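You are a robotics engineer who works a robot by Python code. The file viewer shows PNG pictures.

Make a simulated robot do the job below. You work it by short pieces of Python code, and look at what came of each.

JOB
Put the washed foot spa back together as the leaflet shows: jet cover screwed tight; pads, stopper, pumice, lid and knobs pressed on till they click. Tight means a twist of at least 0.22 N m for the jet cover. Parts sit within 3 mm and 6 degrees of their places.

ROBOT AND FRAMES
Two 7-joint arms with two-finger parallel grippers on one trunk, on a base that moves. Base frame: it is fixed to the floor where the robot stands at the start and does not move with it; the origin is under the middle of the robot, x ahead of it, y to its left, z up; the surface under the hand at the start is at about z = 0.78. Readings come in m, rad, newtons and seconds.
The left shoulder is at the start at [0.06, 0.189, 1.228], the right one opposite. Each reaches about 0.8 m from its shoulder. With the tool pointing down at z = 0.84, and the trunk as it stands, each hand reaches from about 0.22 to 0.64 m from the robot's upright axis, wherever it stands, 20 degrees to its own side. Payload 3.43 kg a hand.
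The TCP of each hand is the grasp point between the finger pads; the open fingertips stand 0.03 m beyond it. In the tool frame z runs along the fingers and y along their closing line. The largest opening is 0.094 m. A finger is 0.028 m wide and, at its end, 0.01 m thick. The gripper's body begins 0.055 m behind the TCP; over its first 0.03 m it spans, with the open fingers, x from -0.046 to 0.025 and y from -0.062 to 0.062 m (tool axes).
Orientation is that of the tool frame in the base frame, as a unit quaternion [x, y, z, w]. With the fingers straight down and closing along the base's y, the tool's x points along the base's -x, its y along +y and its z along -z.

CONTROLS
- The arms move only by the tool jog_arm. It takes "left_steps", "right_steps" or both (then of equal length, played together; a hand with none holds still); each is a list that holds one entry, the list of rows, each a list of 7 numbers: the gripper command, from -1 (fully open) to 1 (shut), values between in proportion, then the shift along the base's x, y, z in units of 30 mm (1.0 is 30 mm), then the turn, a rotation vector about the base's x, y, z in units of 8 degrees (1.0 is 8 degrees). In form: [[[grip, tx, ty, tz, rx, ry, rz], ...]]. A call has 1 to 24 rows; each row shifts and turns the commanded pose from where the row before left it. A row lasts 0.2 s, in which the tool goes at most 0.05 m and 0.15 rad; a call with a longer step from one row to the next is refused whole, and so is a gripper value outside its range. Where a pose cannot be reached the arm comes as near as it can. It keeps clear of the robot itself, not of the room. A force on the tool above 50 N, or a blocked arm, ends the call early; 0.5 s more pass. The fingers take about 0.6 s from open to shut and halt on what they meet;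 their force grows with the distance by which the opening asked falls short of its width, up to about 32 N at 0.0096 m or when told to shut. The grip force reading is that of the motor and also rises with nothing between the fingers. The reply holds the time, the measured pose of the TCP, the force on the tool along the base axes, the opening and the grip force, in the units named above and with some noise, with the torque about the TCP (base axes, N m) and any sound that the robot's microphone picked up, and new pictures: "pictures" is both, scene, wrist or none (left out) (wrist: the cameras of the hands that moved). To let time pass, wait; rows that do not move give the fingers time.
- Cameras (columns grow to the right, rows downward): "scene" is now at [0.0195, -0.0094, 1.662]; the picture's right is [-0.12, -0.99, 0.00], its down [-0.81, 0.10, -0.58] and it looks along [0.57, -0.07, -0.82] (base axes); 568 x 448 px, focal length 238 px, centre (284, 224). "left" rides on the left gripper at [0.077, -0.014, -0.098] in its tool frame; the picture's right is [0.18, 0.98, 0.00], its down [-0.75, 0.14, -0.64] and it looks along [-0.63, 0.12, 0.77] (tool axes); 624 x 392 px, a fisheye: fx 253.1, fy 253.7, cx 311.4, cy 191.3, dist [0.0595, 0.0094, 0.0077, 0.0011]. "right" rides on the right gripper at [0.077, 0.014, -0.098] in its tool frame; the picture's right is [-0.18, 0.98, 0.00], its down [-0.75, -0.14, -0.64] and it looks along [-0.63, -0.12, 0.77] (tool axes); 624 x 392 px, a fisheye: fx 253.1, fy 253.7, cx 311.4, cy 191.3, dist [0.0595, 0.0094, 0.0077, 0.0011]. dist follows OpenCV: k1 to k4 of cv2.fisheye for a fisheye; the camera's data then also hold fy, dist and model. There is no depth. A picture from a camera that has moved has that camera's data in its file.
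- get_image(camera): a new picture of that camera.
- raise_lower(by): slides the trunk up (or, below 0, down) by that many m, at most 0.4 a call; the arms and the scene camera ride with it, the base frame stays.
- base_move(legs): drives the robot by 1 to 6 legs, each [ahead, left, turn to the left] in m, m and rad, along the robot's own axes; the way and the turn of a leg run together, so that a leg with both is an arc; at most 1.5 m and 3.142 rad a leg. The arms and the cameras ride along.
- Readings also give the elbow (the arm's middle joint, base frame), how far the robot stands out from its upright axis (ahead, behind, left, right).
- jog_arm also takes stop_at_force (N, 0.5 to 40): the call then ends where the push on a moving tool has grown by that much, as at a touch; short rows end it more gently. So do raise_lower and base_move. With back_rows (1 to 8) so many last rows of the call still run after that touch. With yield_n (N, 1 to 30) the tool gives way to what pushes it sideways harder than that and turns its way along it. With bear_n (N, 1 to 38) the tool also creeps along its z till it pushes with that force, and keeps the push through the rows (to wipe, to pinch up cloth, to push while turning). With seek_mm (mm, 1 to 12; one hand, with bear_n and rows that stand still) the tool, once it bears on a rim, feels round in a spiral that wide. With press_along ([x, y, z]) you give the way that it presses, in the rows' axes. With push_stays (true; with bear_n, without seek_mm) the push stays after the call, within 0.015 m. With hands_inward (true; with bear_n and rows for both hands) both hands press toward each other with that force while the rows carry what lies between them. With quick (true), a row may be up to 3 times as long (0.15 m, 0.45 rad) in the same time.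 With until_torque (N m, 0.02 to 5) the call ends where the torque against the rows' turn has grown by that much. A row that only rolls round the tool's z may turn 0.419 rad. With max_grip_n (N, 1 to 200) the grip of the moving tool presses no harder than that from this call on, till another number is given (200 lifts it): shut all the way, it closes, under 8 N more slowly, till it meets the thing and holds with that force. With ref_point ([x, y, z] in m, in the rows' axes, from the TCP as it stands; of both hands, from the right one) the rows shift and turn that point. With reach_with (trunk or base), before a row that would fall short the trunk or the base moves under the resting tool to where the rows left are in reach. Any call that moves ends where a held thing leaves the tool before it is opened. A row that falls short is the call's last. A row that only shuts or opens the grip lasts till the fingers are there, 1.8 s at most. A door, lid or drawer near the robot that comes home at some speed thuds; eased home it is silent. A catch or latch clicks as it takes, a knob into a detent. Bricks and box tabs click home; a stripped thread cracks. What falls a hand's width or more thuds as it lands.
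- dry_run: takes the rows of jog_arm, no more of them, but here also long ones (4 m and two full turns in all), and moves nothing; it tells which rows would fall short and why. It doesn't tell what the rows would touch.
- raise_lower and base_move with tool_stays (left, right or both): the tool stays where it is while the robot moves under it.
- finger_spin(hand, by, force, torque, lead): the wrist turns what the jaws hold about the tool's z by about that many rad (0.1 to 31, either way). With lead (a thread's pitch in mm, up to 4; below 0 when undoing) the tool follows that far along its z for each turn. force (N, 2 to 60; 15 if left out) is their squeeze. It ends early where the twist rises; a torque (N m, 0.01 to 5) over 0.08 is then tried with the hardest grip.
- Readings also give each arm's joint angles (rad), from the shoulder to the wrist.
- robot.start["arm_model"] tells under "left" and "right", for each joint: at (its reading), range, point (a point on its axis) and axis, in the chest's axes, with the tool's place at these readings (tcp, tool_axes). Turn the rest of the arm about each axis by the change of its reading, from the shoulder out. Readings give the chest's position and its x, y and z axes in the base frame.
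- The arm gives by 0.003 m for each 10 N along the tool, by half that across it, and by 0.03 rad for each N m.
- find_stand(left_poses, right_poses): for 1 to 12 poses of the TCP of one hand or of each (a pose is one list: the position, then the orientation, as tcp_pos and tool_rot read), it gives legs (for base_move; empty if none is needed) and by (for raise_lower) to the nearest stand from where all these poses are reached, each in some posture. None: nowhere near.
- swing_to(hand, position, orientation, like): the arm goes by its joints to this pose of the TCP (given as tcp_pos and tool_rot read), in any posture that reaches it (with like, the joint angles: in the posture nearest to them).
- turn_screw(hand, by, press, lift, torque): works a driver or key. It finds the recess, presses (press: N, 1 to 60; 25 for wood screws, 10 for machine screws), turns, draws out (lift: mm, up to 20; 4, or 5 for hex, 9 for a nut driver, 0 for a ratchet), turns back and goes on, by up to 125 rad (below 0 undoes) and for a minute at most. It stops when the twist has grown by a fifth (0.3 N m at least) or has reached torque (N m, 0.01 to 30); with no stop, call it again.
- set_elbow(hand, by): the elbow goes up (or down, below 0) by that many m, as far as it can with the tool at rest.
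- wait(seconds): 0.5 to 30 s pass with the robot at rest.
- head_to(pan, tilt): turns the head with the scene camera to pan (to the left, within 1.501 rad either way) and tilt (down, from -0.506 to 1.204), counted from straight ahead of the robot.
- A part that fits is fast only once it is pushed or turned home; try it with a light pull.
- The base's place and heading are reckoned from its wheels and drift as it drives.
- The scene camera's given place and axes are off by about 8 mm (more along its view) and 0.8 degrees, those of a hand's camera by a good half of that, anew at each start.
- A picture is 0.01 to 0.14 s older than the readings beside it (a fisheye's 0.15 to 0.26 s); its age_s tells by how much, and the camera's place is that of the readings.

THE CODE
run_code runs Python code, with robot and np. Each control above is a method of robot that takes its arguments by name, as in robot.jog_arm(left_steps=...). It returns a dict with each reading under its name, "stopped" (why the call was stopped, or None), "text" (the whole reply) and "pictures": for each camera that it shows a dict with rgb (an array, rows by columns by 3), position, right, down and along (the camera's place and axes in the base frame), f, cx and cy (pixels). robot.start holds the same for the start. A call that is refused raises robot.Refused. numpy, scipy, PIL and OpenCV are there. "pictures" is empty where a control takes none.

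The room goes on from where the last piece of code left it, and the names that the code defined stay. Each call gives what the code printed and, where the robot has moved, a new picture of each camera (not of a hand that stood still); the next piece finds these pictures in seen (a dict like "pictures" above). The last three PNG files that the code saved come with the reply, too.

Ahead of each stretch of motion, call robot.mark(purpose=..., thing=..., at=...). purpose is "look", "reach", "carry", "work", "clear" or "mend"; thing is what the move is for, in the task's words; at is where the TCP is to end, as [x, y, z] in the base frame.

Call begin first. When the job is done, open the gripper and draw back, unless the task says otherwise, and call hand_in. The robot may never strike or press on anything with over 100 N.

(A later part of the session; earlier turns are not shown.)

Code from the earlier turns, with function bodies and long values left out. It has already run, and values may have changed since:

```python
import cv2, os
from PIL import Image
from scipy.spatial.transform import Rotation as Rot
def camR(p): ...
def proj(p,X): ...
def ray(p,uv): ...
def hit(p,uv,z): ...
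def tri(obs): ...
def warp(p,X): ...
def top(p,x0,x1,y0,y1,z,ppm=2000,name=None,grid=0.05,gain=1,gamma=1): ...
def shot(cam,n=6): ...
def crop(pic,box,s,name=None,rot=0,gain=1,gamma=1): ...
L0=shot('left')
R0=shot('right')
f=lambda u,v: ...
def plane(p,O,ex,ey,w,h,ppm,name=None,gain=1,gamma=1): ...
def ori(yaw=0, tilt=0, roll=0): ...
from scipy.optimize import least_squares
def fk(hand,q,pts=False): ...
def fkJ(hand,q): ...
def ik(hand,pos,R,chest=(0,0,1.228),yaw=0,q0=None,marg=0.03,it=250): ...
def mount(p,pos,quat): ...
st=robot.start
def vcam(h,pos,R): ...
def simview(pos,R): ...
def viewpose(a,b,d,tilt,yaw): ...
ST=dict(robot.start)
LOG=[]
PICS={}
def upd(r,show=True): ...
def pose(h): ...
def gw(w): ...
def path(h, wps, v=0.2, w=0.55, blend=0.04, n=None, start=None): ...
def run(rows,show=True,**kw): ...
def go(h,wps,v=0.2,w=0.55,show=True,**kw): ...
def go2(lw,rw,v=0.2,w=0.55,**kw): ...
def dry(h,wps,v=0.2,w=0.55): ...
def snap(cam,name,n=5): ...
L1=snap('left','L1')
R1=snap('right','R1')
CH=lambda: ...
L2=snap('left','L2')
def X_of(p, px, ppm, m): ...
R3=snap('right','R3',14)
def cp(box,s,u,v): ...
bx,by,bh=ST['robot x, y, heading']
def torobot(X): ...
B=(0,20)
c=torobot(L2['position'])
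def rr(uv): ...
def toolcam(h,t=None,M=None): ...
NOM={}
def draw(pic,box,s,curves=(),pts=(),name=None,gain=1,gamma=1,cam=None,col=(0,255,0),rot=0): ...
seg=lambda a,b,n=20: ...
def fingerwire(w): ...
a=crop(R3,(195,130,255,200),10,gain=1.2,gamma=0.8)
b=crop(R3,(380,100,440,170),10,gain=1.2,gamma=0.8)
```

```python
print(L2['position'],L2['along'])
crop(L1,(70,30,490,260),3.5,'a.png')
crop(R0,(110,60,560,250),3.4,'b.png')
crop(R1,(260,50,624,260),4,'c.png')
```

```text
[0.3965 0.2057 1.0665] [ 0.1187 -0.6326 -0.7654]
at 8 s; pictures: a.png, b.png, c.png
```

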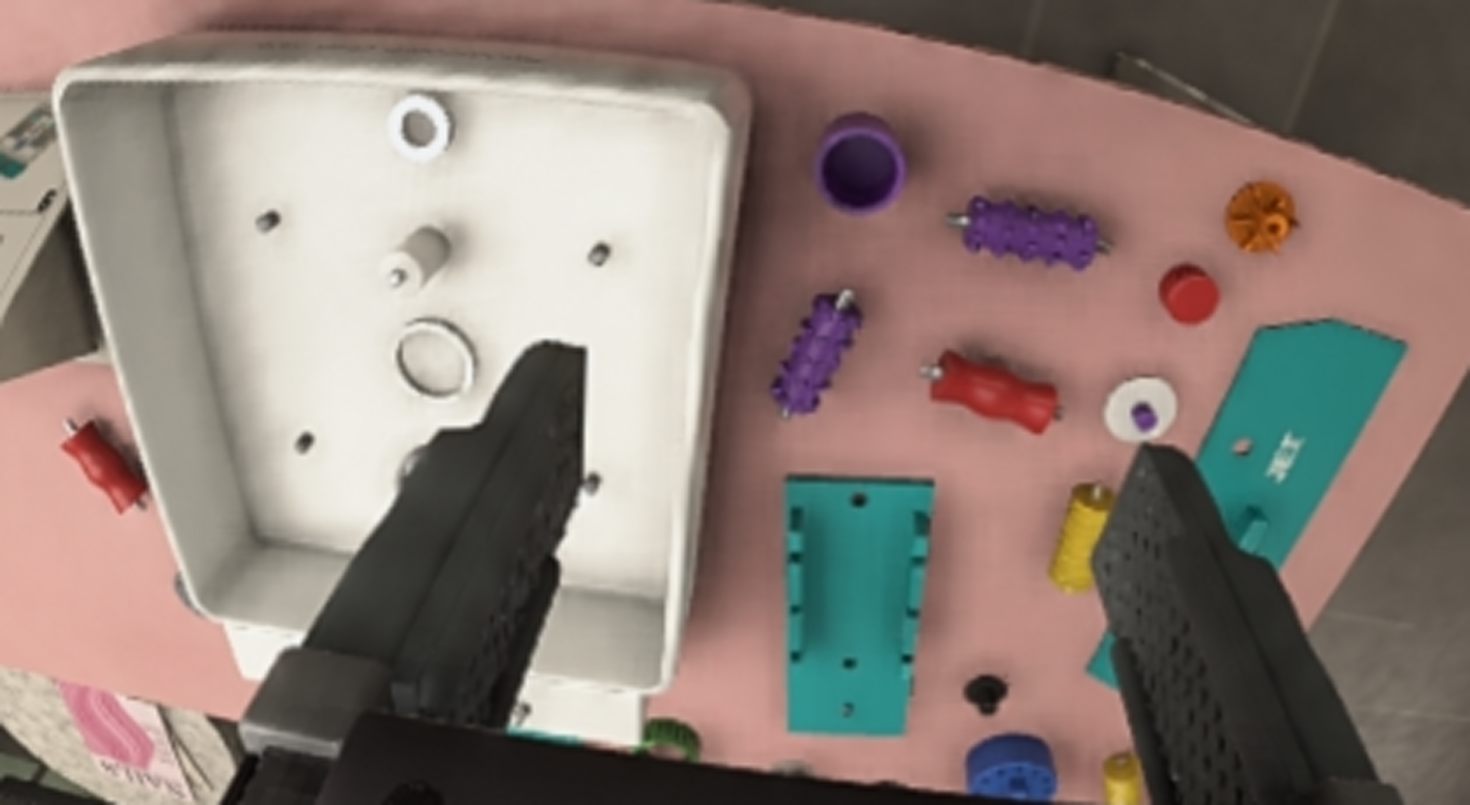

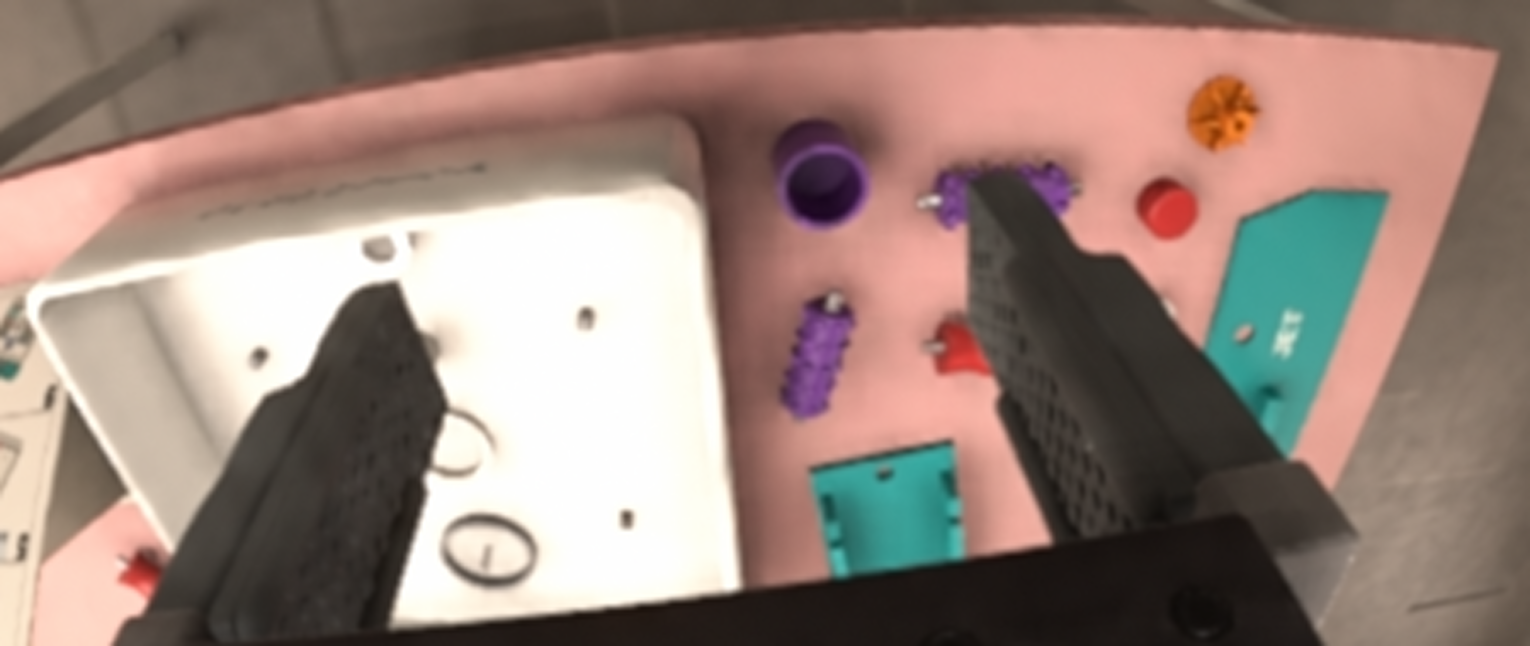

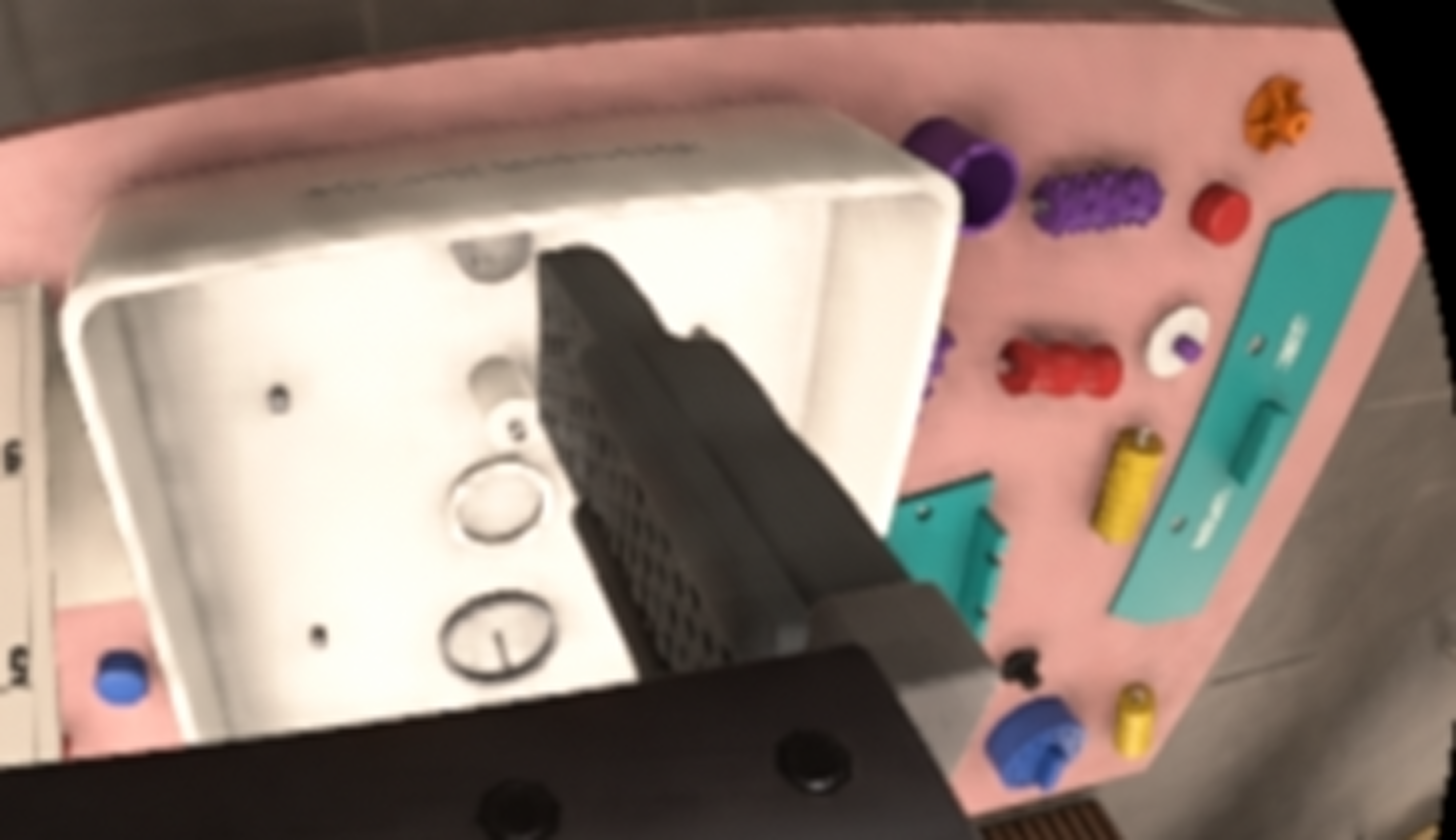

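```python
OBS={}
def addobs(pn,box,s,d,rot=False):
    for k,(u,v) in d.items():
        OBS[(pn,k)]=cp(box,s,u,v) if not rot else np.array([box[0]-(u+0.5)/s-0.5,box[1]-(v+0.5)/s-0.5])
addobs('L1',(70,30),3.5,dict(holeJ=(1241,446),lidA=(1256,328),lidB=(1334,319),lidC=(1407,343),lidD=(1088,670),hub=(1275,229),redk=(1192,298),capk=(1146,419),cup=(861,171),padh1=(858,499),padh2=(849,663),padc1=(786,479),padc2=(934,481),padc3=(788,731),padc4=(904,735),pegNR=(268,220),pegNL=(599,254),pegFR=(304,441),pegFL=(591,483),postpin=(396,276),seat=(434,359),drain=(420,127),stopper=(986,694)))
addobs('R0',(110,60),3.4,dict(holeJ=(1243,332),lidA=(1240,221),lidB=(1311,191),lidC=(1390,193),redk=(1171,214),cup=(823,184),padh1=(884,473),padc1=(811,469),padc2=(953,442),pegNR=(259,357),pegNL=(586,318),pegFL=(627,519),jet=(490,550),tc=(1498,52)))
addobs('R1',(260,50),4,dict(holeJ=(1256,345),holeH=(1179,524),lidA=(1271,227),lidB=(1338,190),lidC=(1395,191),lidD=(1113,613),redk=(1226,217),capk=(1192,351),padh1=(923,513),padc2=(990,475),pegNR=(278,398),pegFR=(318,636),postpin=(517,431),jet=(499,636),seat=(497,501),stopper=(1021,667),tcf=(1148,768),bluek=(121,683)))
addobs('L0',(400,270),3.5,dict(holeJ=(365,440),holeH=(414,270),lidA=(378,572),lidB=(287,586),lidC=(186,555),lidD=(470,202),lidF=(340,155),hub=(401,690),redk=(473,609),capk=(499,476),cup=(838,727),padh1=(745,398),padc1=(811,422),pegNR=(1241,669),pegFR=(1187,469),postpin=(1173,614),jet=(1079,421),seat=(1108,543),drain=(1151,748),stopper=(574,186),tc=(27,675)),True)
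addobs('L2',(260,0),4,dict(holeJ=(725,358),holeH=(1018,510),lidA=(456,344),lidB=(451,163),lidD=(1094,630),lidF=(1277,430),hub=(210,387),redk=(357,517),capk=(592,594),cup=(103,967),padh2=(869,943),padc4=(1037,882),padc3=(940,1003),stopper=(1033,795)))
addobs('S2',(120,160),6,dict(holeJ=(207,608),holeH=(246,440),lidA=(228,716),lidD=(300,355),lidF=(165,344),redk=(305,713),capk=(320,600),cup=(612,712),padh1=(567,463),padh2=(545,305),padc1=(634,466),padc2=(505,494),padc3=(591,222),padc4=(476,243),pegNL=(806,602),pegNR=(1099,569),pegFL=(795,416),pegFR=(1062,391),jet=(927,380),seat=(942,489),stopper=(402,307),tcf=(139,156),bluek=(1208,355)))
addobs('S0',(180,150),4,dict(holeJ=(187,395),holeH=(201,289),lidA=(205,463),lidC=(100,480),lidD=(231,234),lidF=(145,225),redk=(258,463),cup=(459,478),padh1=(407,316),padh2=(383,215),padc1=(448,321),padc2=(369,334),padc3=(408,164),padc4=(337,171),pegNR=(768,409),pegFR=(732,292),stopper=(293,209),tcf=(116,103),tc=(25,574)))
FING=[('left',1,-1,0.094,cp((200,115),10,372,147)),('left',-1,-1,0.094,cp((200,115),10,364,530)),('left',1,1,0.094,cp((370,145),10,265,120)),('left',-1,1,0.094,cp((370,145),10,120,445)),
('right',1,-1,0.094,cp((195,130),10,320,128)),('right',-1,-1,0.094,cp((195,130),10,470,485)),('right',1,1,0.094,cp((380,100),10,148,130)),('right',-1,1,0.094,cp((380,100),10,150,553))]
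# nominal mounts from the task text
def nomM(h):
    s=1 if h=='left' else -1
    M=np.array([[0.184*s,0.9829,0],[-0.7542,0.1412*s,-0.6413],[-0.6303,0.118*s,0.7673]]).T
    u,_,vt=np.linalg.svd(M);return np.array([0.077,-0.014*s,-0.098]),u@vt
NOM={h:nomM(h) for h in['left','right']}
CAL={'left':np.zeros(6),'right':np.zeros(6),'scene':np.zeros(6)};SO={0:np.zeros(3),1:np.zeros(3)};PO={}
rod=lambda v:cv2.Rodrigues(np.asarray(v,float))[0]
USE='cam'
def truecam(p,cal=None,so=None,po=None):
    cal=CAL[p['cam']] if cal is None else cal;so=SO.get(p['stand'],np.zeros(3)) if so is None else so
    if USE=='tcp' and p['cam']!='scene':
        Rm=p['R'].as_matrix();pos=p['tcp']+Rm@NOM[p['cam']][0];C=Rm@NOM[p['cam']][1]
    else:
        if '_C' not in p: p['_C']=camR(p)
        pos=p['position'];C=p['_C']
    pos=pos+C@cal[:3];C=C@rod(cal[3:])
    if po is not None: pos=pos+po[:3];C=rod(po[3:])@C
    Z=rod([0,0,so[2]]);c=np.array([0.6,-0.2,0]);pos=Z@(pos-c)+c+[so[0],so[1],0];C=Z@C
    q={k:p[k] for k in('f','cx','cy','fy','dist','model','rgb') if k in p};q['position']=pos;q['right'],q['down'],q['along']=C.T;q['_C']=C
    return q
_camR=camR
def camR(p): return p['_C'] if '_C' in p else _camR(p)
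def tcam(h,cal=None):
    cal=CAL[h] if cal is None else cal;t,M=NOM[h];q={k:st['pictures'][h][k] for k in('f','cx','cy','fy','dist','model')}
    q['position']=t+M@cal[:3];q['_C']=M@rod(cal[3:]);q['right'],q['down'],q['along']=q['_C'].T;return q
def ba(ref=1,verbose=True):
    global FA
    names=sorted({k for _,k in OBS});pn=sorted({p for p,_ in OBS});stands=[s for s in sorted({PICS[p]['stand'] for p in pn}) if s!=ref]
    X0=[tri([(truecam(PICS[p]),uv) for (p,kk),uv in OBS.items() if kk==k])[0] for k in names]
    x0=np.r_[CAL['left'],CAL['right'],CAL['scene'],0.013,np.zeros(3*len(stands)+6*len(pn)),np.ravel(X0)]
    by={p:([names.index(k) for (pp,k) in OBS if pp==p],np.array([uv for (pp,k),uv in OBS.items() if pp==p])) for p in pn}
    def un(x):
        cal={'left':x[:6],'right':x[6:12],'scene':x[12:18]};i=19
        so={s:x[i+3*j:i+3*j+3] for j,s in enumerate(stands)};so[ref]=np.zeros(3);i+=3*len(stands)
        po={p:x[i+6*j:i+6*j+6] for j,p in enumerate(pn)};i+=6*len(pn)
        return cal,x[18],so,po,x[i:].reshape(-1,3)
    def res(x):
        cal,a,so,po,X=un(x);r=[]
        for p in pn:
            q=PICS[p];r.append((proj(truecam(q,cal[q['cam']],so[q['stand']],po[p]),X[by[p][0]])-by[p][1]).ravel()/0.35)
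        for h,sx,sy,w,uv in FING: r.append((proj(tcam(h,cal[h]),[sx*a,sy*w/2,0.03])-uv)/0.5)
        for h in cal: r.append(cal[h]/(np.r_[[0.003]*3,[0.006]*3]*(2 if h=='scene' else 1)))
        for p in pn: r.append(po[p]/np.r_[[0.0006]*3,[0.0015]*3])
        for s in stands: r.append(so[s]/[0.02,0.02,0.03])
        return np.concatenate(r)
    s=least_squares(res,x0,loss='soft_l1',f_scale=1.5,x_scale=0.001)
    cal,FA,so,po,X=un(s.x);r=res(s.x);i=0
    CAL.update(cal);SO.update(so);PO.update(po)
    if verbose:
        print('cost',s.cost,'finger half',FA)
        for p in pn:
            m=len(by[p][0]);rr_=r[i:i+2*m].reshape(-1,2)*0.35;i+=2*m;print(p,'rms',rr_.std().round(2),[(names[j],e_.round(1).tolist()) for j,e_ in zip(by[p][0],rr_) if np.abs(e_).max()>0.9],(po[p]*1000).round(1))
        print('fing',(r[i:i+2*len(FING)]*0.5).round(1))
        for h in cal: print(h,(cal[h][:3]*1000).round(1),np.degrees(cal[h][3:]).round(2))
        print(so)
    return dict(zip(names,X))
for USE in ['tcp','cam']:
    print(USE);PT=ba()
for k,v in PT.items(): print(k,v)
```

```text
tcp
cost 55.41776121710905 finger half 0.01311074137672937
L0 rms 0.22 [] [-0.4  0.2  0.4  0.1  0.  -0.2]
L1 rms 0.22 [] [ 0.2 -0.1 -0.2 -0.  -0.1  1.3]
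L2 rms 0.17 [] [ 0.1 -0.2 -0.4  0.   0.3 -0.5]
R0 rms 0.21 [] [ 0.3 -0.1  0.1 -0.5 -0.5 -0.2]
R1 rms 0.24 [] [-0.2  0.2  0.   0.9  0.1  0.1]
S0 rms 0.27 [] [ 0.1 -0.1  0.1 -0.1 -0.5 -0.2]
S2 rms 0.19 [] [-0.1  0.1 -0.   0.   0.4  0.1]
fing [-0.1 -0.   0.  -0.2  0.2 -0.2 -0.2  0.5 -0.2 -0.1  0.2  0.2 -0.1  0.5 -0.  -0.6]
left [-2.2 -4.3 -0.5] [-0.01 -0.13 -0.19]
right [-0.2  2.3  7.5] [-0.19  0.08  0.23]
scene [-0.2 -4.9 -4.1] [0.5  0.61 0.11]
{0: array([-0.0007, -0.0005,  0.0018]), 1: array([0., 0., 0.])}
cam
cost 55.75986975224115 finger half 0.013097994129429235
L0 rms 0.21 [] [-0.1  0.2  0.5 -0.5 -0.8  0. ]
L1 rms 0.21 [] [-0.1  0.2 -0.5  0.9  1.3  1.7]
L2 rms 0.18 [] [ 0.4 -0.3 -0.  -0.5 -0.1 -0.3]
R0 rms 0.2 [] [ 0.  -0.2 -0.1 -0.7  0.2 -0.1]
R1 rms 0.23 [] [-0.1  0.1  0.1  0.8 -0.2  0.2]
S0 rms 0.28 [] [ 0.1  0.   0.1  0.3 -0.5 -0.1]
S2 rms 0.19 [] [-0.1 -0.  -0.  -0.4  0.5 -0. ]
fing [-0.1 -0.1 -0.1 -0.3  0.1 -0.1 -0.3  0.6 -0.1 -0.2  0.2  0.1 -0.   0.7 -0.  -0.4]
left [-2.6 -4.1 -0.5] [ 0.06  0.05 -0.22]
right [-0.4  2.7  7.6] [-0.03  0.18  0.14]
scene [ 0.  -5.2 -3.6] [0.48 0.48 0.04]
{0: array([-0.001 , -0.0019,  0.002 ]), 1: array([0., 0., 0.])}
bluek [ 0.6289 -0.5728  0.7832]
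capk [0.5395 0.0815 0.7994]
cup [ 0.4118 -0.1072  0.8138]
drain [ 0.4049 -0.3351  0.8011]
holeH [0.6959 0.1478 0.784 ]
holeJ [0.5584 0.1607 0.7827]
hub [0.4105 0.1203 0.8007]
jet [ 0.6382 -0.3526  0.7975]
lidA [0.4775 0.1417 0.7815]
lidB [0.4612 0.1899 0.7825]
lidC [0.466 0.247 0.785]
lidD [0.7704 0.1147 0.7845]
lidF [0.7997 0.2168 0.7853]
padc1 [ 0.6188 -0.1296  0.7824]
padc2 [ 0.6125 -0.0363  0.782 ]
padc3 [ 0.8659 -0.1117  0.7847]
padc4 [ 0.8609 -0.0179  0.7832]
padh1 [ 0.6296 -0.0823  0.7837]
padh2 [ 0.7803 -0.0717  0.784 ]
pegFL [ 0.623  -0.2518  0.8006]
pegFR [ 0.6078 -0.4512  0.7981]
pegNL [ 0.4722 -0.2399  0.7995]
pegNR [ 0.4565 -0.4395  0.7985]
postpin [ 0.4749 -0.3406  0.8377]
redk [0.4613 0.0878 0.7936]
seat [ 0.5431 -0.3459  0.7967]
stopper [0.7966 0.0367 0.7909]
tc [0.3803 0.3134 0.7806]
tcf [1.0199 0.2647 0.7821]
at 8 s; pictures: none, as the robot has not moved
```

```python
from scipy.ndimage import map_coordinates, gaussian_filter1d
def C_(nm): 
    q=truecam(PICS[nm],po=PO.get(nm));q['name']=nm;return q
def circ(c,r,z=None,a0=0,a1=360,n=48,R=None):
    a=np.radians(np.linspace(a0,a1,n));c=np.array([c[0],c[1],c[2] if z is None else z],float)
    d=np.stack([r*np.cos(a),r*np.sin(a),0*a],1)
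    return c+(d if R is None else R.apply(d))
def facing(cam,c): d=cam['position'][:2]-np.asarray(c[:2]);return np.degrees(np.arctan2(d[1],d[0]))
def near(cam,c,r,z,half=70,n=24): f=facing(cam,c);return circ(c,r,z,f-half,f+half,n)
def far(cam,c,r,z,half=70,n=24): f=facing(cam,c)+180;return circ(c,r,z,f-half,f+half,n)
def sides(cam,c,r,z0,z1,n=8):
    f=np.radians(facing(cam,c));D=np.linalg.norm(cam['position'][:2]-np.asarray(c[:2]));b=np.arccos(min(0.999,r/D))
    return [seg([c[0]+r*np.cos(f+s*b),c[1]+r*np.sin(f+s*b),z0],[c[0]+r*np.cos(f+s*b),c[1]+r*np.sin(f+s*b),z1],n) for s in(-1,1)]
def look(cam,X,half,size=500,up=(0,0,1),curves=(),pts=(),gain=1,gamma=1,name=None,label=None):
    # virtual pinhole view toward X, half-width in m at X
    X=np.array(X,float);d=X-cam['position'];D=np.linalg.norm(d);z=d/D;x=np.cross(z,up);x/=np.linalg.norm(x);y=np.cross(z,x);f=size/2*D/half
    g=(np.arange(size)-(size-1)/2)/f;V=cam['position']+z+g[None,:,None]*x+g[:,None,None]*y
    im=(np.clip(warp(cam,V)/255*gain,0,1)**gamma*255).astype(np.uint8).copy()
    vc={'position':cam['position'],'_C':np.array([x,y,z]).T,'f':f,'cx':(size-1)/2,'cy':(size-1)/2}
    for c in curves: cv2.polylines(im,[np.round(proj(vc,c)*16).astype(np.int32)],False,(0,255,0),1,cv2.LINE_AA,4)
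    for P_ in pts: cv2.drawMarker(im,tuple(np.round(proj(vc,P_)).astype(int).tolist()),(255,0,255),cv2.MARKER_CROSS,9,1)
    cv2.putText(im,label or cam.get('name',''),(4,16),0,0.55,(255,255,0),1,cv2.LINE_AA)
    if name: Image.fromarray(im).save(name)
    look.vc=vc
    return im
def mont(ims,name,cols=3):
    ims=list(ims)
    while len(ims)%cols and len(ims)>cols: ims.append(np.zeros_like(ims[0]))
    Image.fromarray(np.vstack([np.hstack(ims[i:i+cols]) for i in range(0,len(ims),cols)])).save(name)
def edges(cam,X,k,thr=6,mask=None):
    uv=proj(cam,X);t=np.gradient(uv,axis=0);t/=np.linalg.norm(t,axis=1,keepdims=True)+1e-9;nn=np.stack([-t[:,1],t[:,0]],1)
    s=np.arange(-k-2,k+2.01,0.1);S=uv[:,None]+s[None,:,None]*nn[:,None];img=np.asarray(cam['rgb'],np.float32)
    v=cv2.remap(img,S[...,0].astype(np.float32),S[...,1].astype(np.float32),cv2.INTER_CUBIC)
    g=np.linalg.norm(gaussian_filter1d(v,4,axis=1,order=1)*10,axis=2);g0=g.copy();g[:,np.abs(s)>k]=0
    j=(g*np.exp(-0.5*(s/(k*1.2))**2)).argmax(1);ii=np.arange(len(X))
    for _ in range(8): j=np.clip(j+np.sign(g0[ii,np.clip(j+1,0,len(s)-1)]-g0[ii,j]).clip(0).astype(int)-np.sign(g0[ii,j-1]-g0[ii,j]).clip(0).astype(int),1,len(s)-2)
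    ok=(g0[ii,j]>thr)&(np.abs(s[j])<k-0.05)&(uv[:,0]>2)&(uv[:,1]>2)&(uv[:,0]<img.shape[1]-3)&(uv[:,1]<img.shape[0]-3)
    if mask is not None: ok&=mask[np.clip(uv[:,1].round().astype(int),0,mask.shape[0]-1),np.clip(uv[:,0].round().astype(int),0,mask.shape[1]-1)]==0
    return uv+s[j][:,None]*nn,nn,ok
def gmask(p):
    if p['cam']=='scene': return None
    tc=tcam(p['cam']);w=p.get('width',0.094);m=np.zeros((392,624),np.uint8)
    for s in(-1,1):
        for (z0,z1,th,hx) in[(0.008,0.0305,0.0105,0.014),(-0.06,0.010,0.021,0.015)]:
            pts=np.array([[x,s*(w/2+y),z] for x in(-hx,hx) for y in(-0.0003,th) for z in np.linspace(z0,z1,4)])
            cv2.fillConvexPoly(m,cv2.convexHull(np.round(proj(tc,pts)).astype(np.int32)),1)
    body={'left':[(100,391),(140,225),(172,232),(476,262),(525,391)],'right':[(85,391),(135,255),(150,249),(478,210),(508,200),(556,391)]}[p['cam']]
    cv2.fillPoly(m,[np.array(body)],1);yy,xx=np.mgrid[:392,:624];m[np.hypot(xx-311,yy-191)>298]=1
    return cv2.dilate(m,np.ones((5,5),np.uint8))
def efit(fn,x0,names,ks=(3,2,1.2,1.0),prior=None,thr=6,quiet=False):
    cams=[C_(nm) if isinstance(nm,str) else nm for nm in names];masks=[gmask(PICS[c['name']]) for c in cams]
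    x=np.array(x0,float);x00=x.copy();prior=np.full(len(x),0.02) if prior is None else np.array(prior,float)
    for k in ks:
        ms=[]
        for c,m in zip(cams,masks):
            es=[edges(c,X,k,thr,m) for X in fn(x,c)];ms.append([np.concatenate([e_[i] for e_ in es]) for i in range(3)])
        def res(x): return np.concatenate([(((proj(c,np.concatenate(fn(x,c)))-uv)*nn).sum(1))[ok] for c,(uv,nn,ok) in zip(cams,ms)]+[0.3*(x-x00)/prior])
        s=least_squares(res,x,loss='cauchy',f_scale=0.35*max(1,k/1.5),x_scale=np.minimum(prior,0.001)*np.where(prior>0.1,1000,1));x=s.x
    r=res(x)[:-len(x)]
    if not quiet: print('fit',x,'n',len(r),'of',sum(len(m[2]) for m in ms),'mad px',np.median(np.abs(r)).round(2))
    return x
def show(fn,x,names,X,half,name='a.png',size=480,cols=3,both=False,**kw):
    ims=[]
    for nm in names:
        c=C_(nm) if isinstance(nm,str) else nm
        if both: ims.append(look(c,X,half,size,**kw))
        ims.append(look(c,X,half,size,curves=fn(x,c) if fn else(),**kw))
    mont(ims,name,cols)
show(None,None,['L0','L1','L2','R0','R1','S2'],[0.41,0.12,0.79],0.035,'a.png',gain=1.3)
show(None,None,['L0','R0','R1','R2','S2','S1'],PT['jet'],0.06,'b.png',gamma=2)
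```

```text
at 8 s; pictures: a.png, b.png
```

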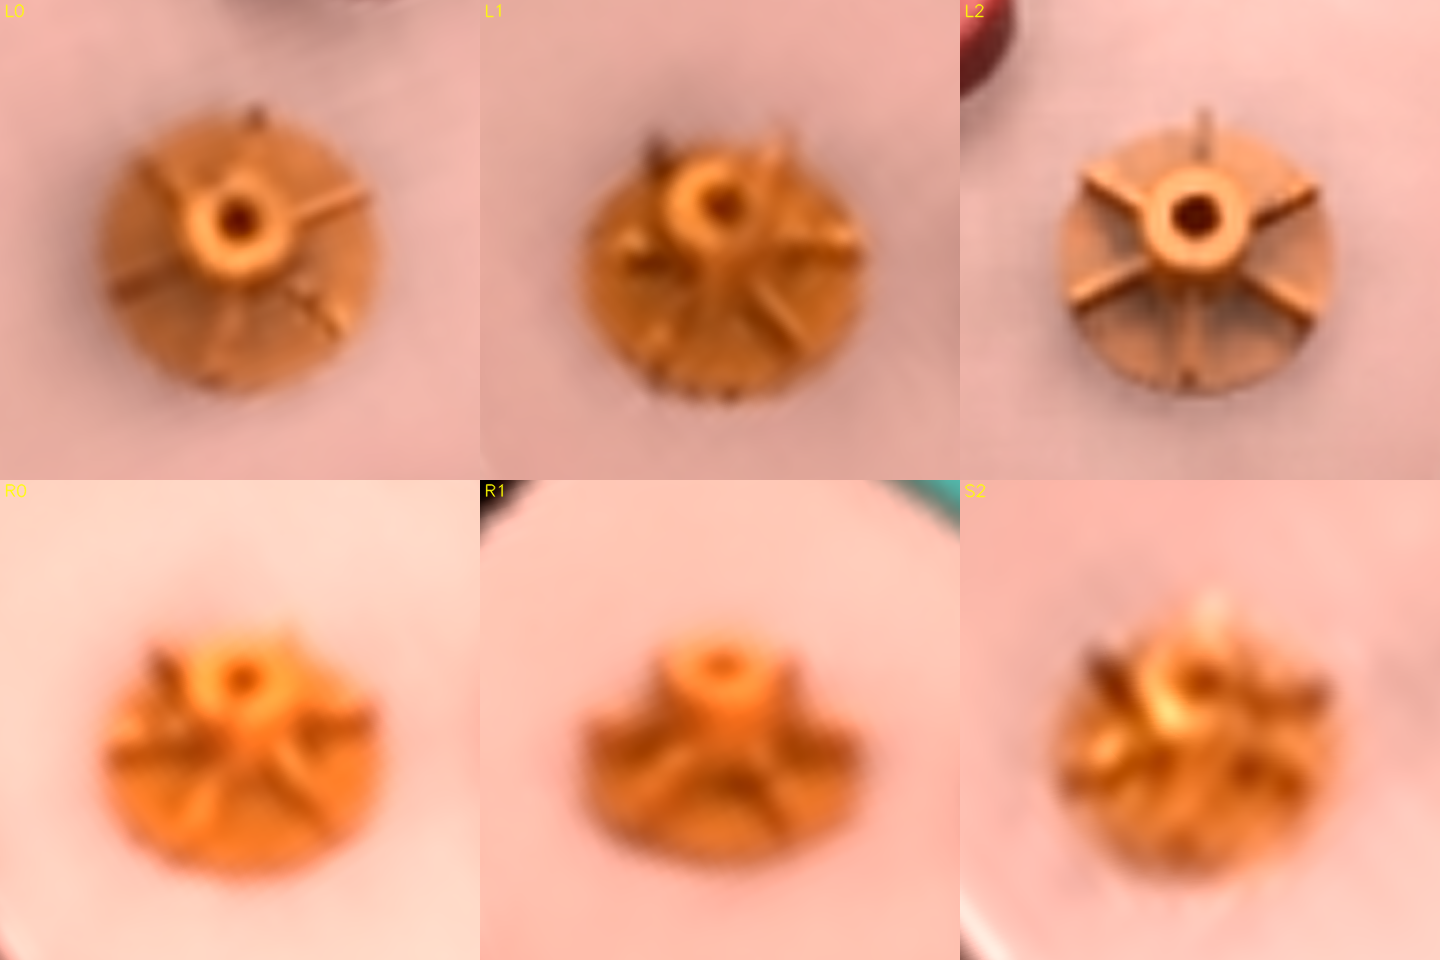

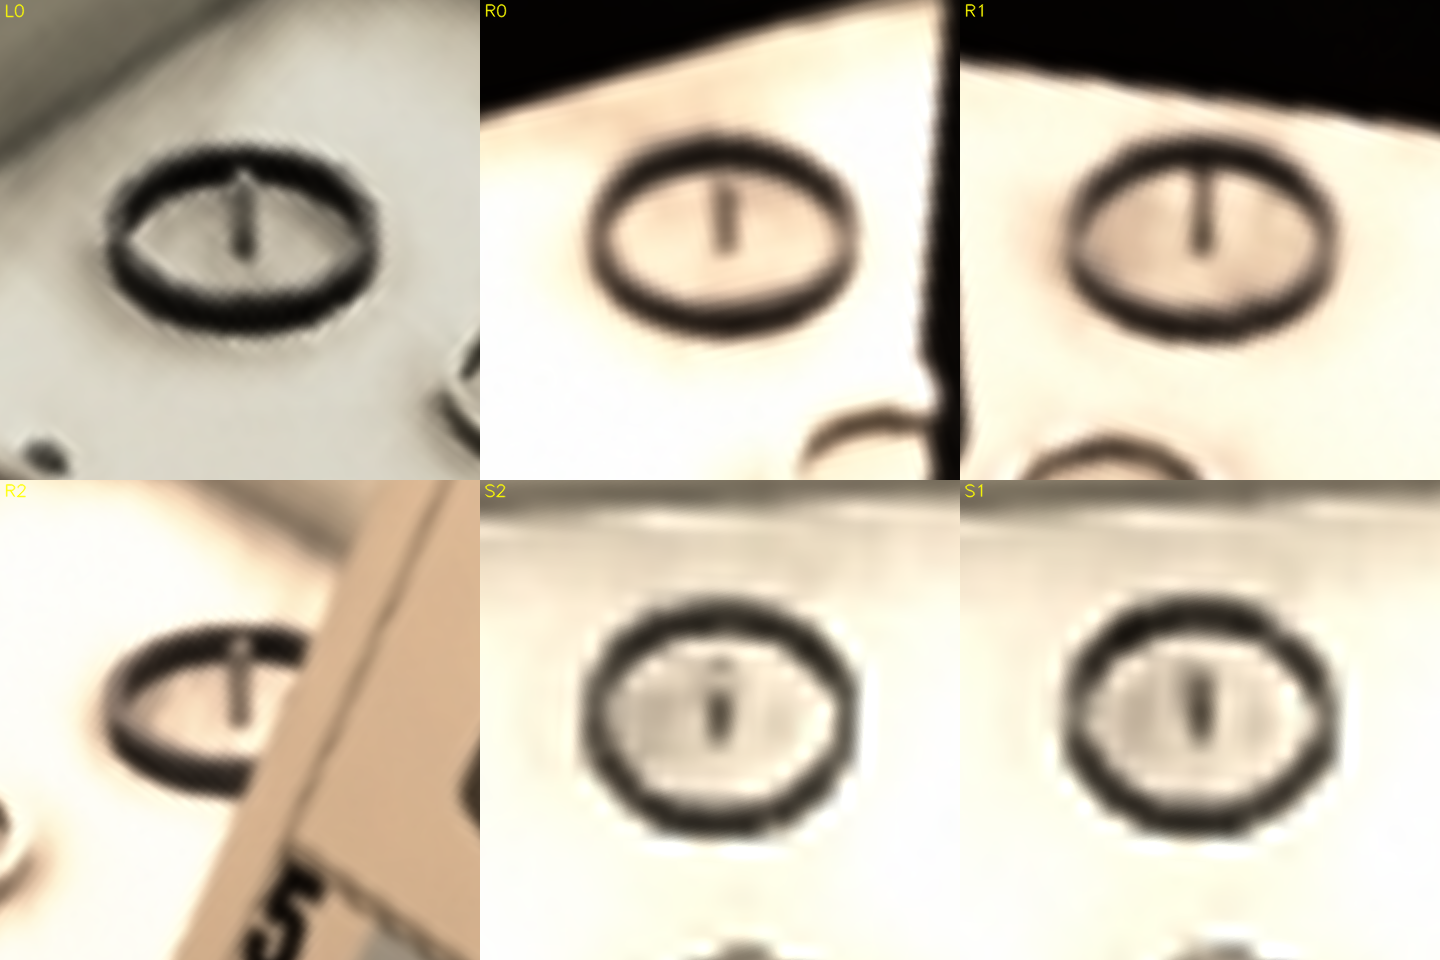

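```python
def f_imp(x,c): return [circ(x,x[3],x[2]),circ(x,x[4],x[2],n=24),near(c,x,x[6],x[5],80)]
xi=efit(f_imp,[0.4105,0.1203,0.8007,0.008,0.0032,0.779,0.02],['L0','L1','L2'],ks=(1.5,1.2,1))
show(f_imp,xi,['L0','L1','L2'],[0.41,0.12,0.79],0.035,'a.png',gain=1.3)
def f_jet(x,c): return [near(c,x,x[4],x[2],80),far(c,x,x[4],x[3],80),near(c,x,x[5],x[3],55),far(c,x,x[5],x[2],55)]
xj=efit(f_jet,[0.6382,-0.3526,0.793,0.802,0.033,0.029],['L0','R0','R1','S2'],ks=(1.5,1.2,1))
show(f_jet,xj,['L0','R0','R1'],PT['jet'],0.06,'b.png',gamma=2)
TY=np.degrees(np.arctan2(*(PT['jet']-PT['drain'])[[1,0]]));print(TY)
TO=np.array([xj[0],xj[1],0])
def tub(a,b,z=0): return TO+Rot.from_euler('z',TY,degrees=True).apply(np.stack(np.broadcast_arrays(a,b,z),-1))
def intub(X): return Rot.from_euler('z',-TY,degrees=True).apply(np.array(X)-TO)
for k in['drain','postpin','seat','pegFL','pegFR','pegNL','pegNR']: print(k,intub(PT[k]))
def tubwire(a0,a1,b,z): return [tub(np.linspace(a0+0.025,a1-0.025,30),s*b,z) for s in(-1,1)]+[tub(a,np.linspace(-b+0.025,b-0.025,30),z) for a in(a0,a1)]
ims=[]
for nm in['L0','L1','R1','S2']:
    c=C_(nm);ims.append(look(c,tub(-0.07,0,0.83),0.3,750,curves=tubwire(-0.27,0.1,0.165,0.88)+tubwire(-0.27,0.1,0.165,0.793),gamma=1.8))
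mont(ims,'c.png',2)
```

```text
fit [0.4105 0.12   0.7995 0.0075 0.0032 0.7773 0.0207] n 281 of 288 mad px 0.18
fit [ 0.638  -0.3531  0.7955  0.8011  0.0339  0.0294] n 374 of 384 mad px 0.2
-4.290627509531248
drain [-0.2338  0.0005  0.8011]
postpin [-0.1636  0.0003  0.8377]
seat [-0.0952  0.      0.7967]
pegFL [-0.0225  0.0999  0.8006]
pegFR [-0.0227 -0.1     0.7981]
pegNL [-0.1738  0.1005  0.7995]
pegNR [-0.1745 -0.0998  0.7985]
at 8 s; pictures: a.png, b.png, c.png
```

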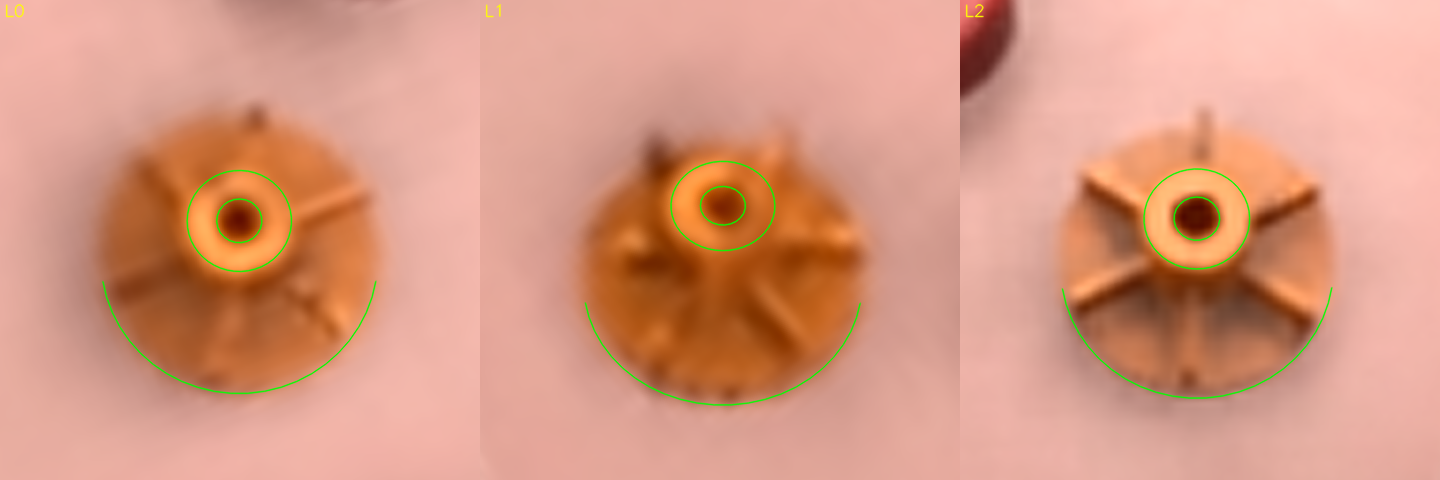

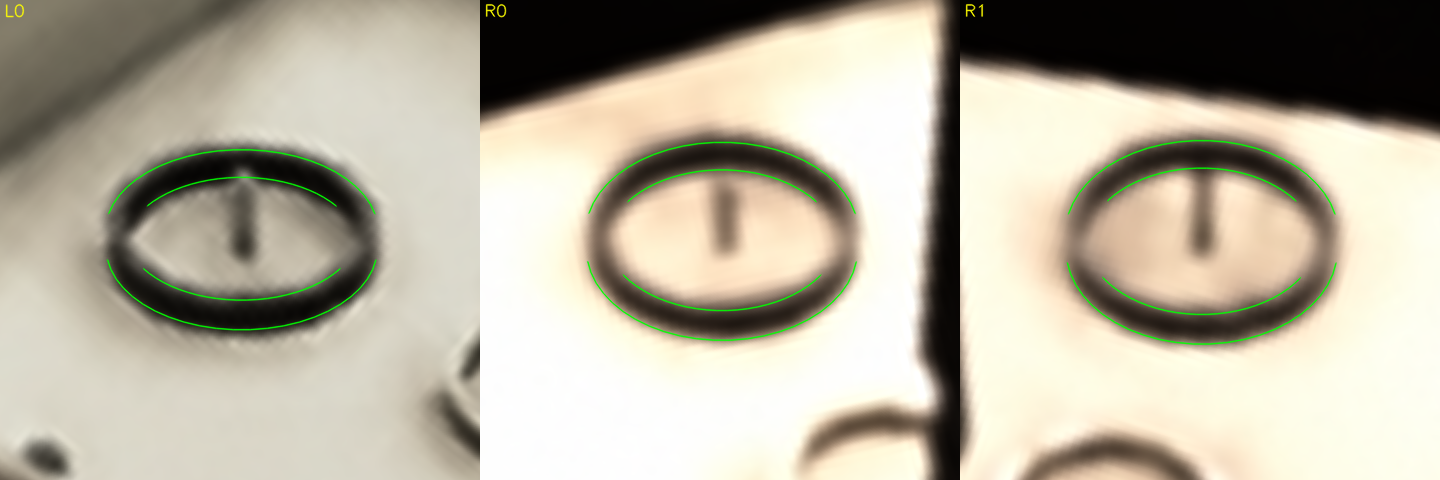

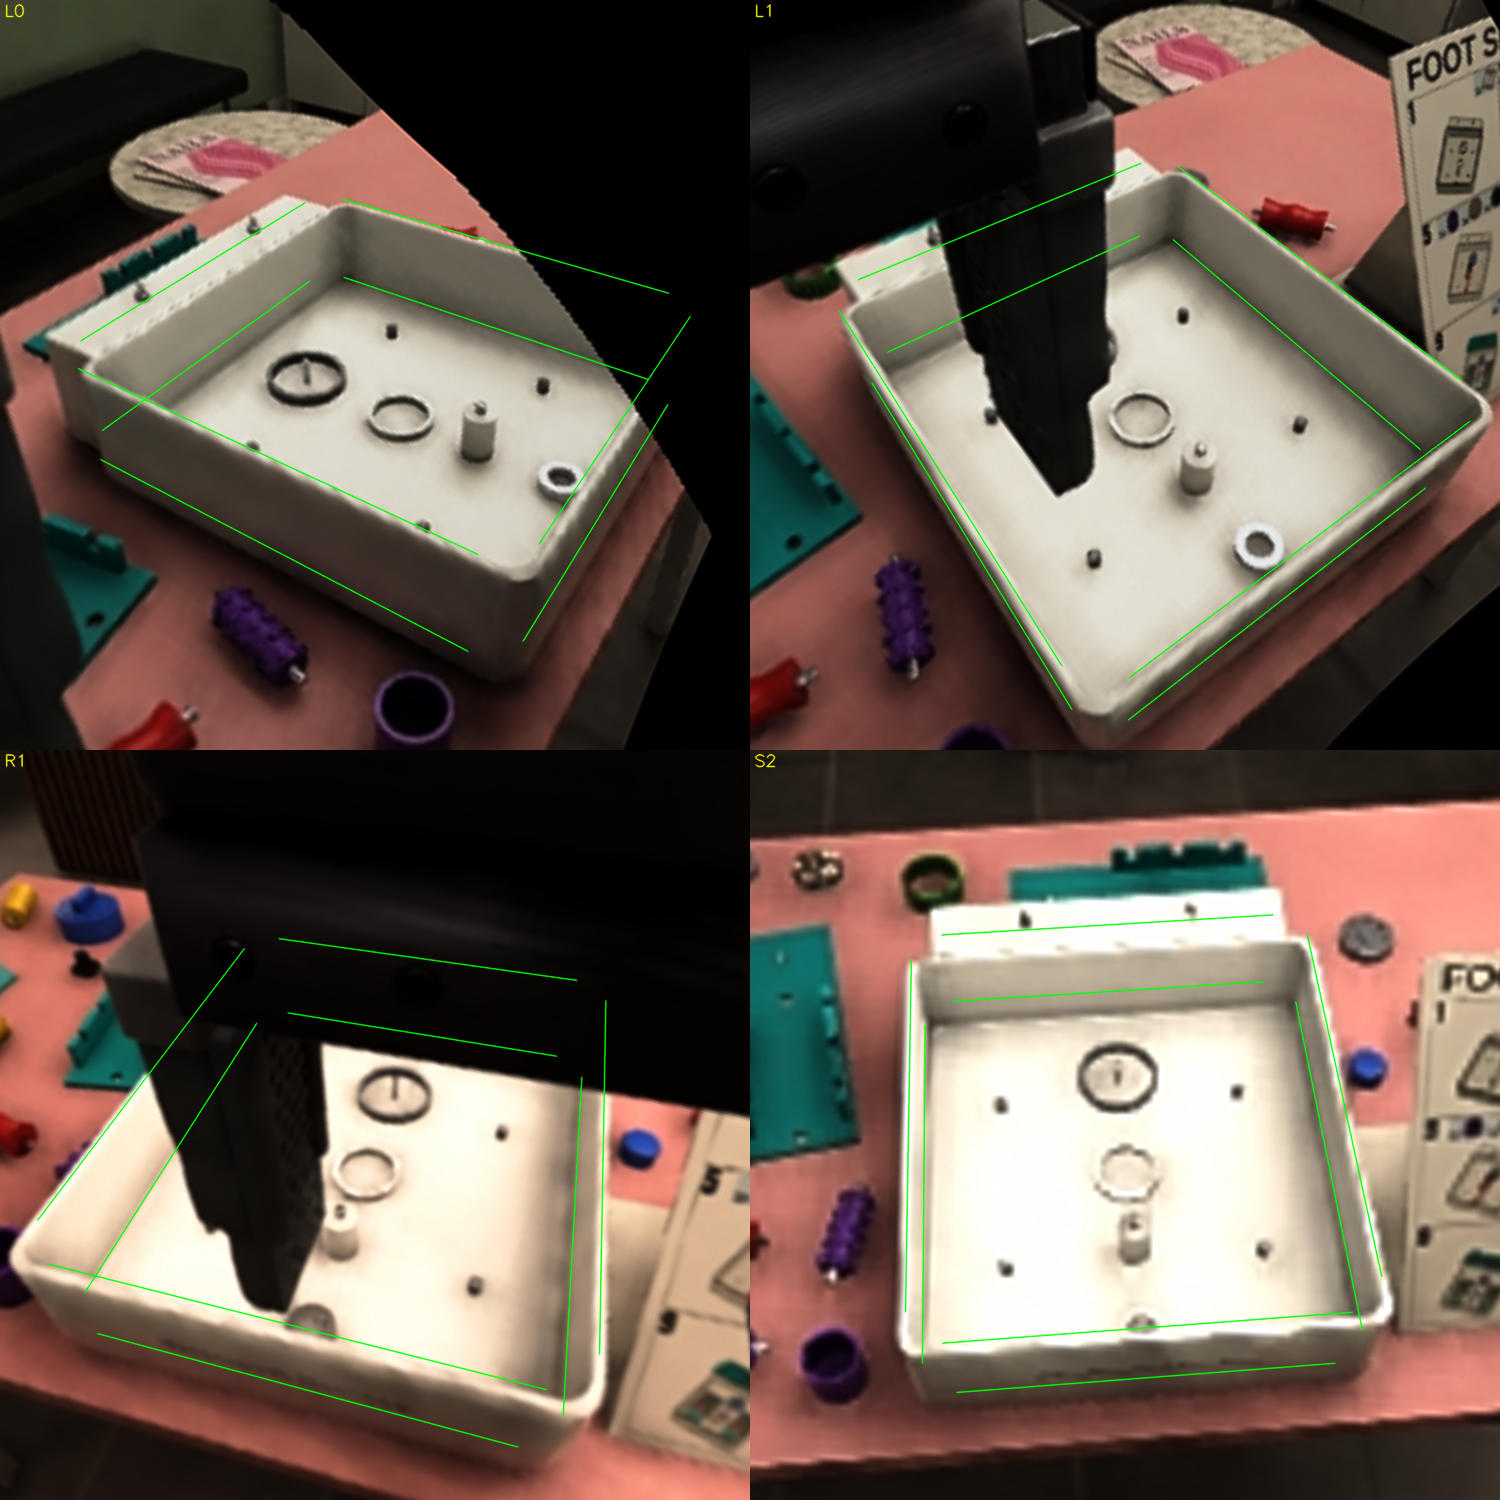

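```python
lw=[((0.4105,0.120,0.865),ori(-90),gw(0.036))]
rw=[((0.31,-0.76,1.03),ori(0,15)),((0.29,-0.58,1.13),ori(-4.6,0))]
dry('right',rw)
robot.mark(purpose='reach',thing='impeller',at=[0.4105,0.120,0.822])
r=go2(lw,rw,v=0.2,w=0.6)
L3=snap('left','L3')
xi3=efit(f_imp,xi,['L3'],ks=(4,2,1.2),prior=[.01,.01,1e-5,1e-3,1e-3,1e-5,1e-3])
xi=efit(f_imp,xi,['L0','L1','L2','L3'],ks=(3,1.5,1.2,1))
show(f_imp,xi,['L3','L2'],[0.41,0.12,0.79],0.035,'a.png',gain=1.2,both=True,cols=2)
```

```text
every row is in reach
time_s: 10.9 | left_tcp_pos: [0.4091, 0.124, 0.8639] | left_tool_rot: [0.707, 0.707, 0.001, -0.001] | left_force: [-0.5, -0.2, 0.5] | left_wrist_torque: [-0.01, 0.02, -0.04] | left_gripper_width: 0.0355 | left_finger_force: 0.1 | left_joint angles: [0.583, 0.899, 0.478, 1.506, -0.019, 0.253, -2.051] | right_tcp_pos: [0.2887, -0.5787, 1.1322] | right_tool_rot: [0.041, 0.999, -0.002, 0.002] | right_force: [0.9, -0.4, -0.2] | right_wrist_torque: [-0.01, 0.0, -0.01] | right_gripper_width: 0.0941 | right_finger_force: 0.0 | right_joint angles: [0.414, -0.103, 0.522, 1.997, -0.003, 0.716, -0.414] | left joints allow a turn about the tool's z of: [0.873, -5.061] | right joints allow a turn about the tool's z of: [3.316, -2.443] | robot x, y, heading: [-0.0093, -0.2516, -0.081] | chest position: [-0.0082, -0.2488, 1.2275]
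fit [0.4112 0.1197 0.7995 0.0073 0.0034 0.7773 0.0203] n 92 of 96 mad px 0.25
fit [0.4107 0.1199 0.7998 0.0074 0.0033 0.7776 0.0207] n 366 of 384 mad px 0.21
at 11 s; pictures: scene, right, left, a.png
```

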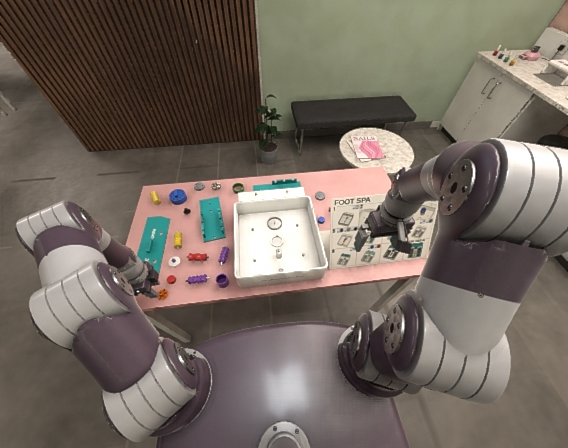

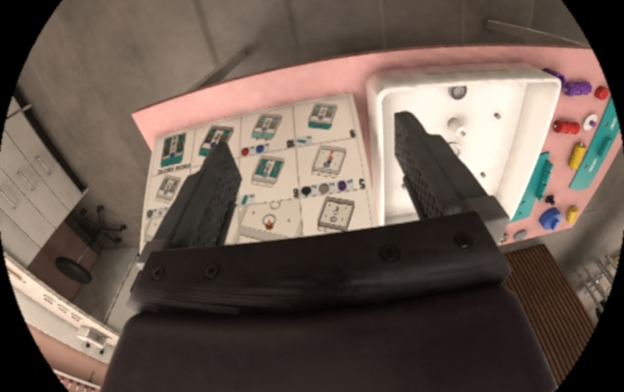

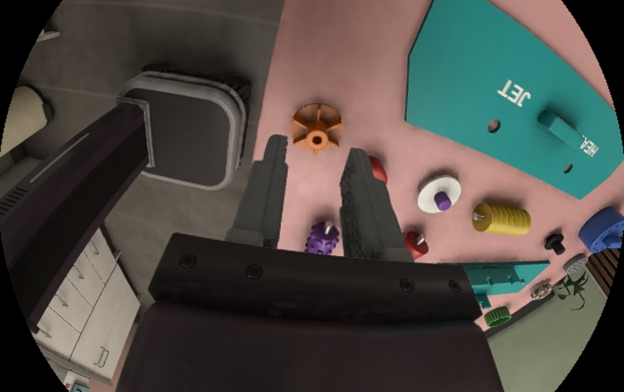

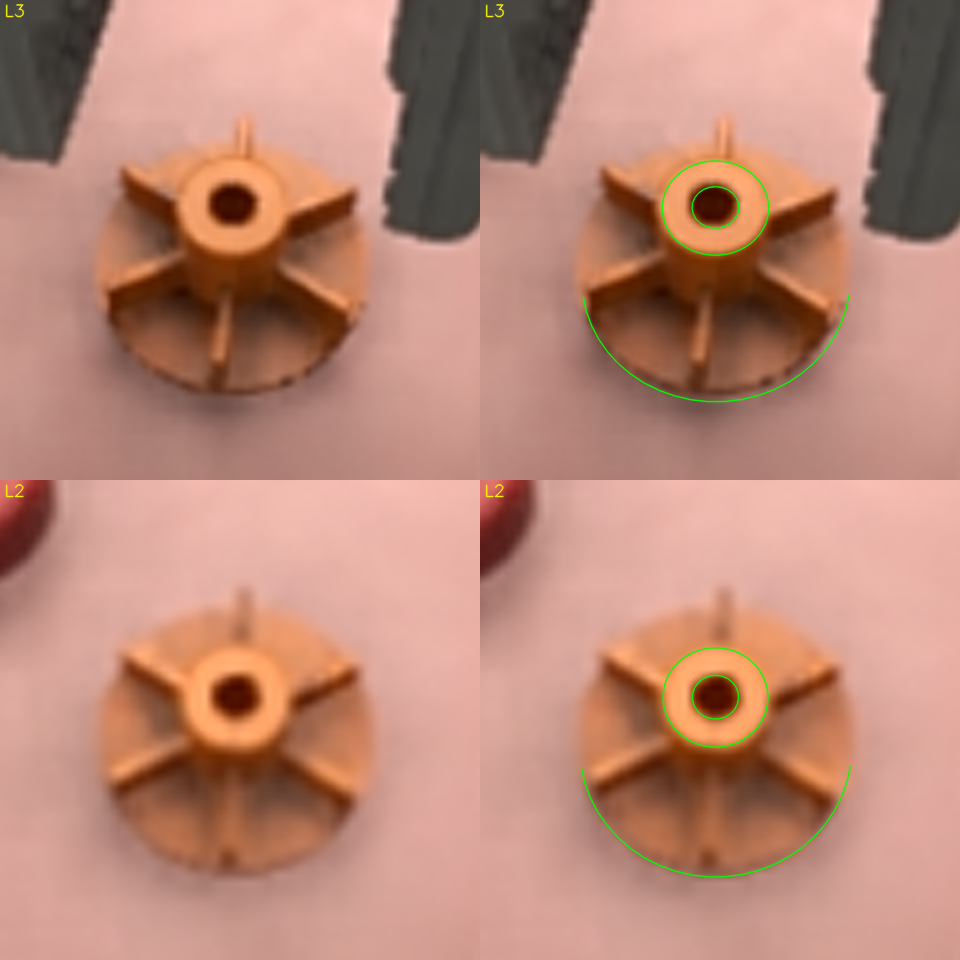

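```python
def pm(nm,keys,half=0.012,size=240,name='a.png',cols=6,**kw):
    c=C_(nm);ims=[];pm.vc={}
    for k in keys: ims.append(look(c,PT[k],half,size,pts=[PT[k]],label=k,**kw));pm.vc[k]=look.vc
    mont(ims,name,cols);pm.nm=nm;pm.keys=list(keys);pm.size=size;pm.cols=cols;pm.c=c
def pick(d):
    for k,(u,v) in d.items():
        i=pm.keys.index(k);u-=pm.size*(i%pm.cols);v-=pm.size*(i//pm.cols)
        OBS[(pm.nm,k)]=proj(pm.c,pm.c['position']+ray(pm.vc[k],[u,v]))
USE='tcp';PT=ba(verbose=False)
pm('L3',['holeJ','holeH','lidA','lidB','lidD','lidF','hub','capk','padh2','padc3','padc4','stopper'],0.015)
crop(L3,(255,120,385,220),10,'b.png',gain=1.4)
```

```text
at 11 s; pictures: a.png, b.png
```

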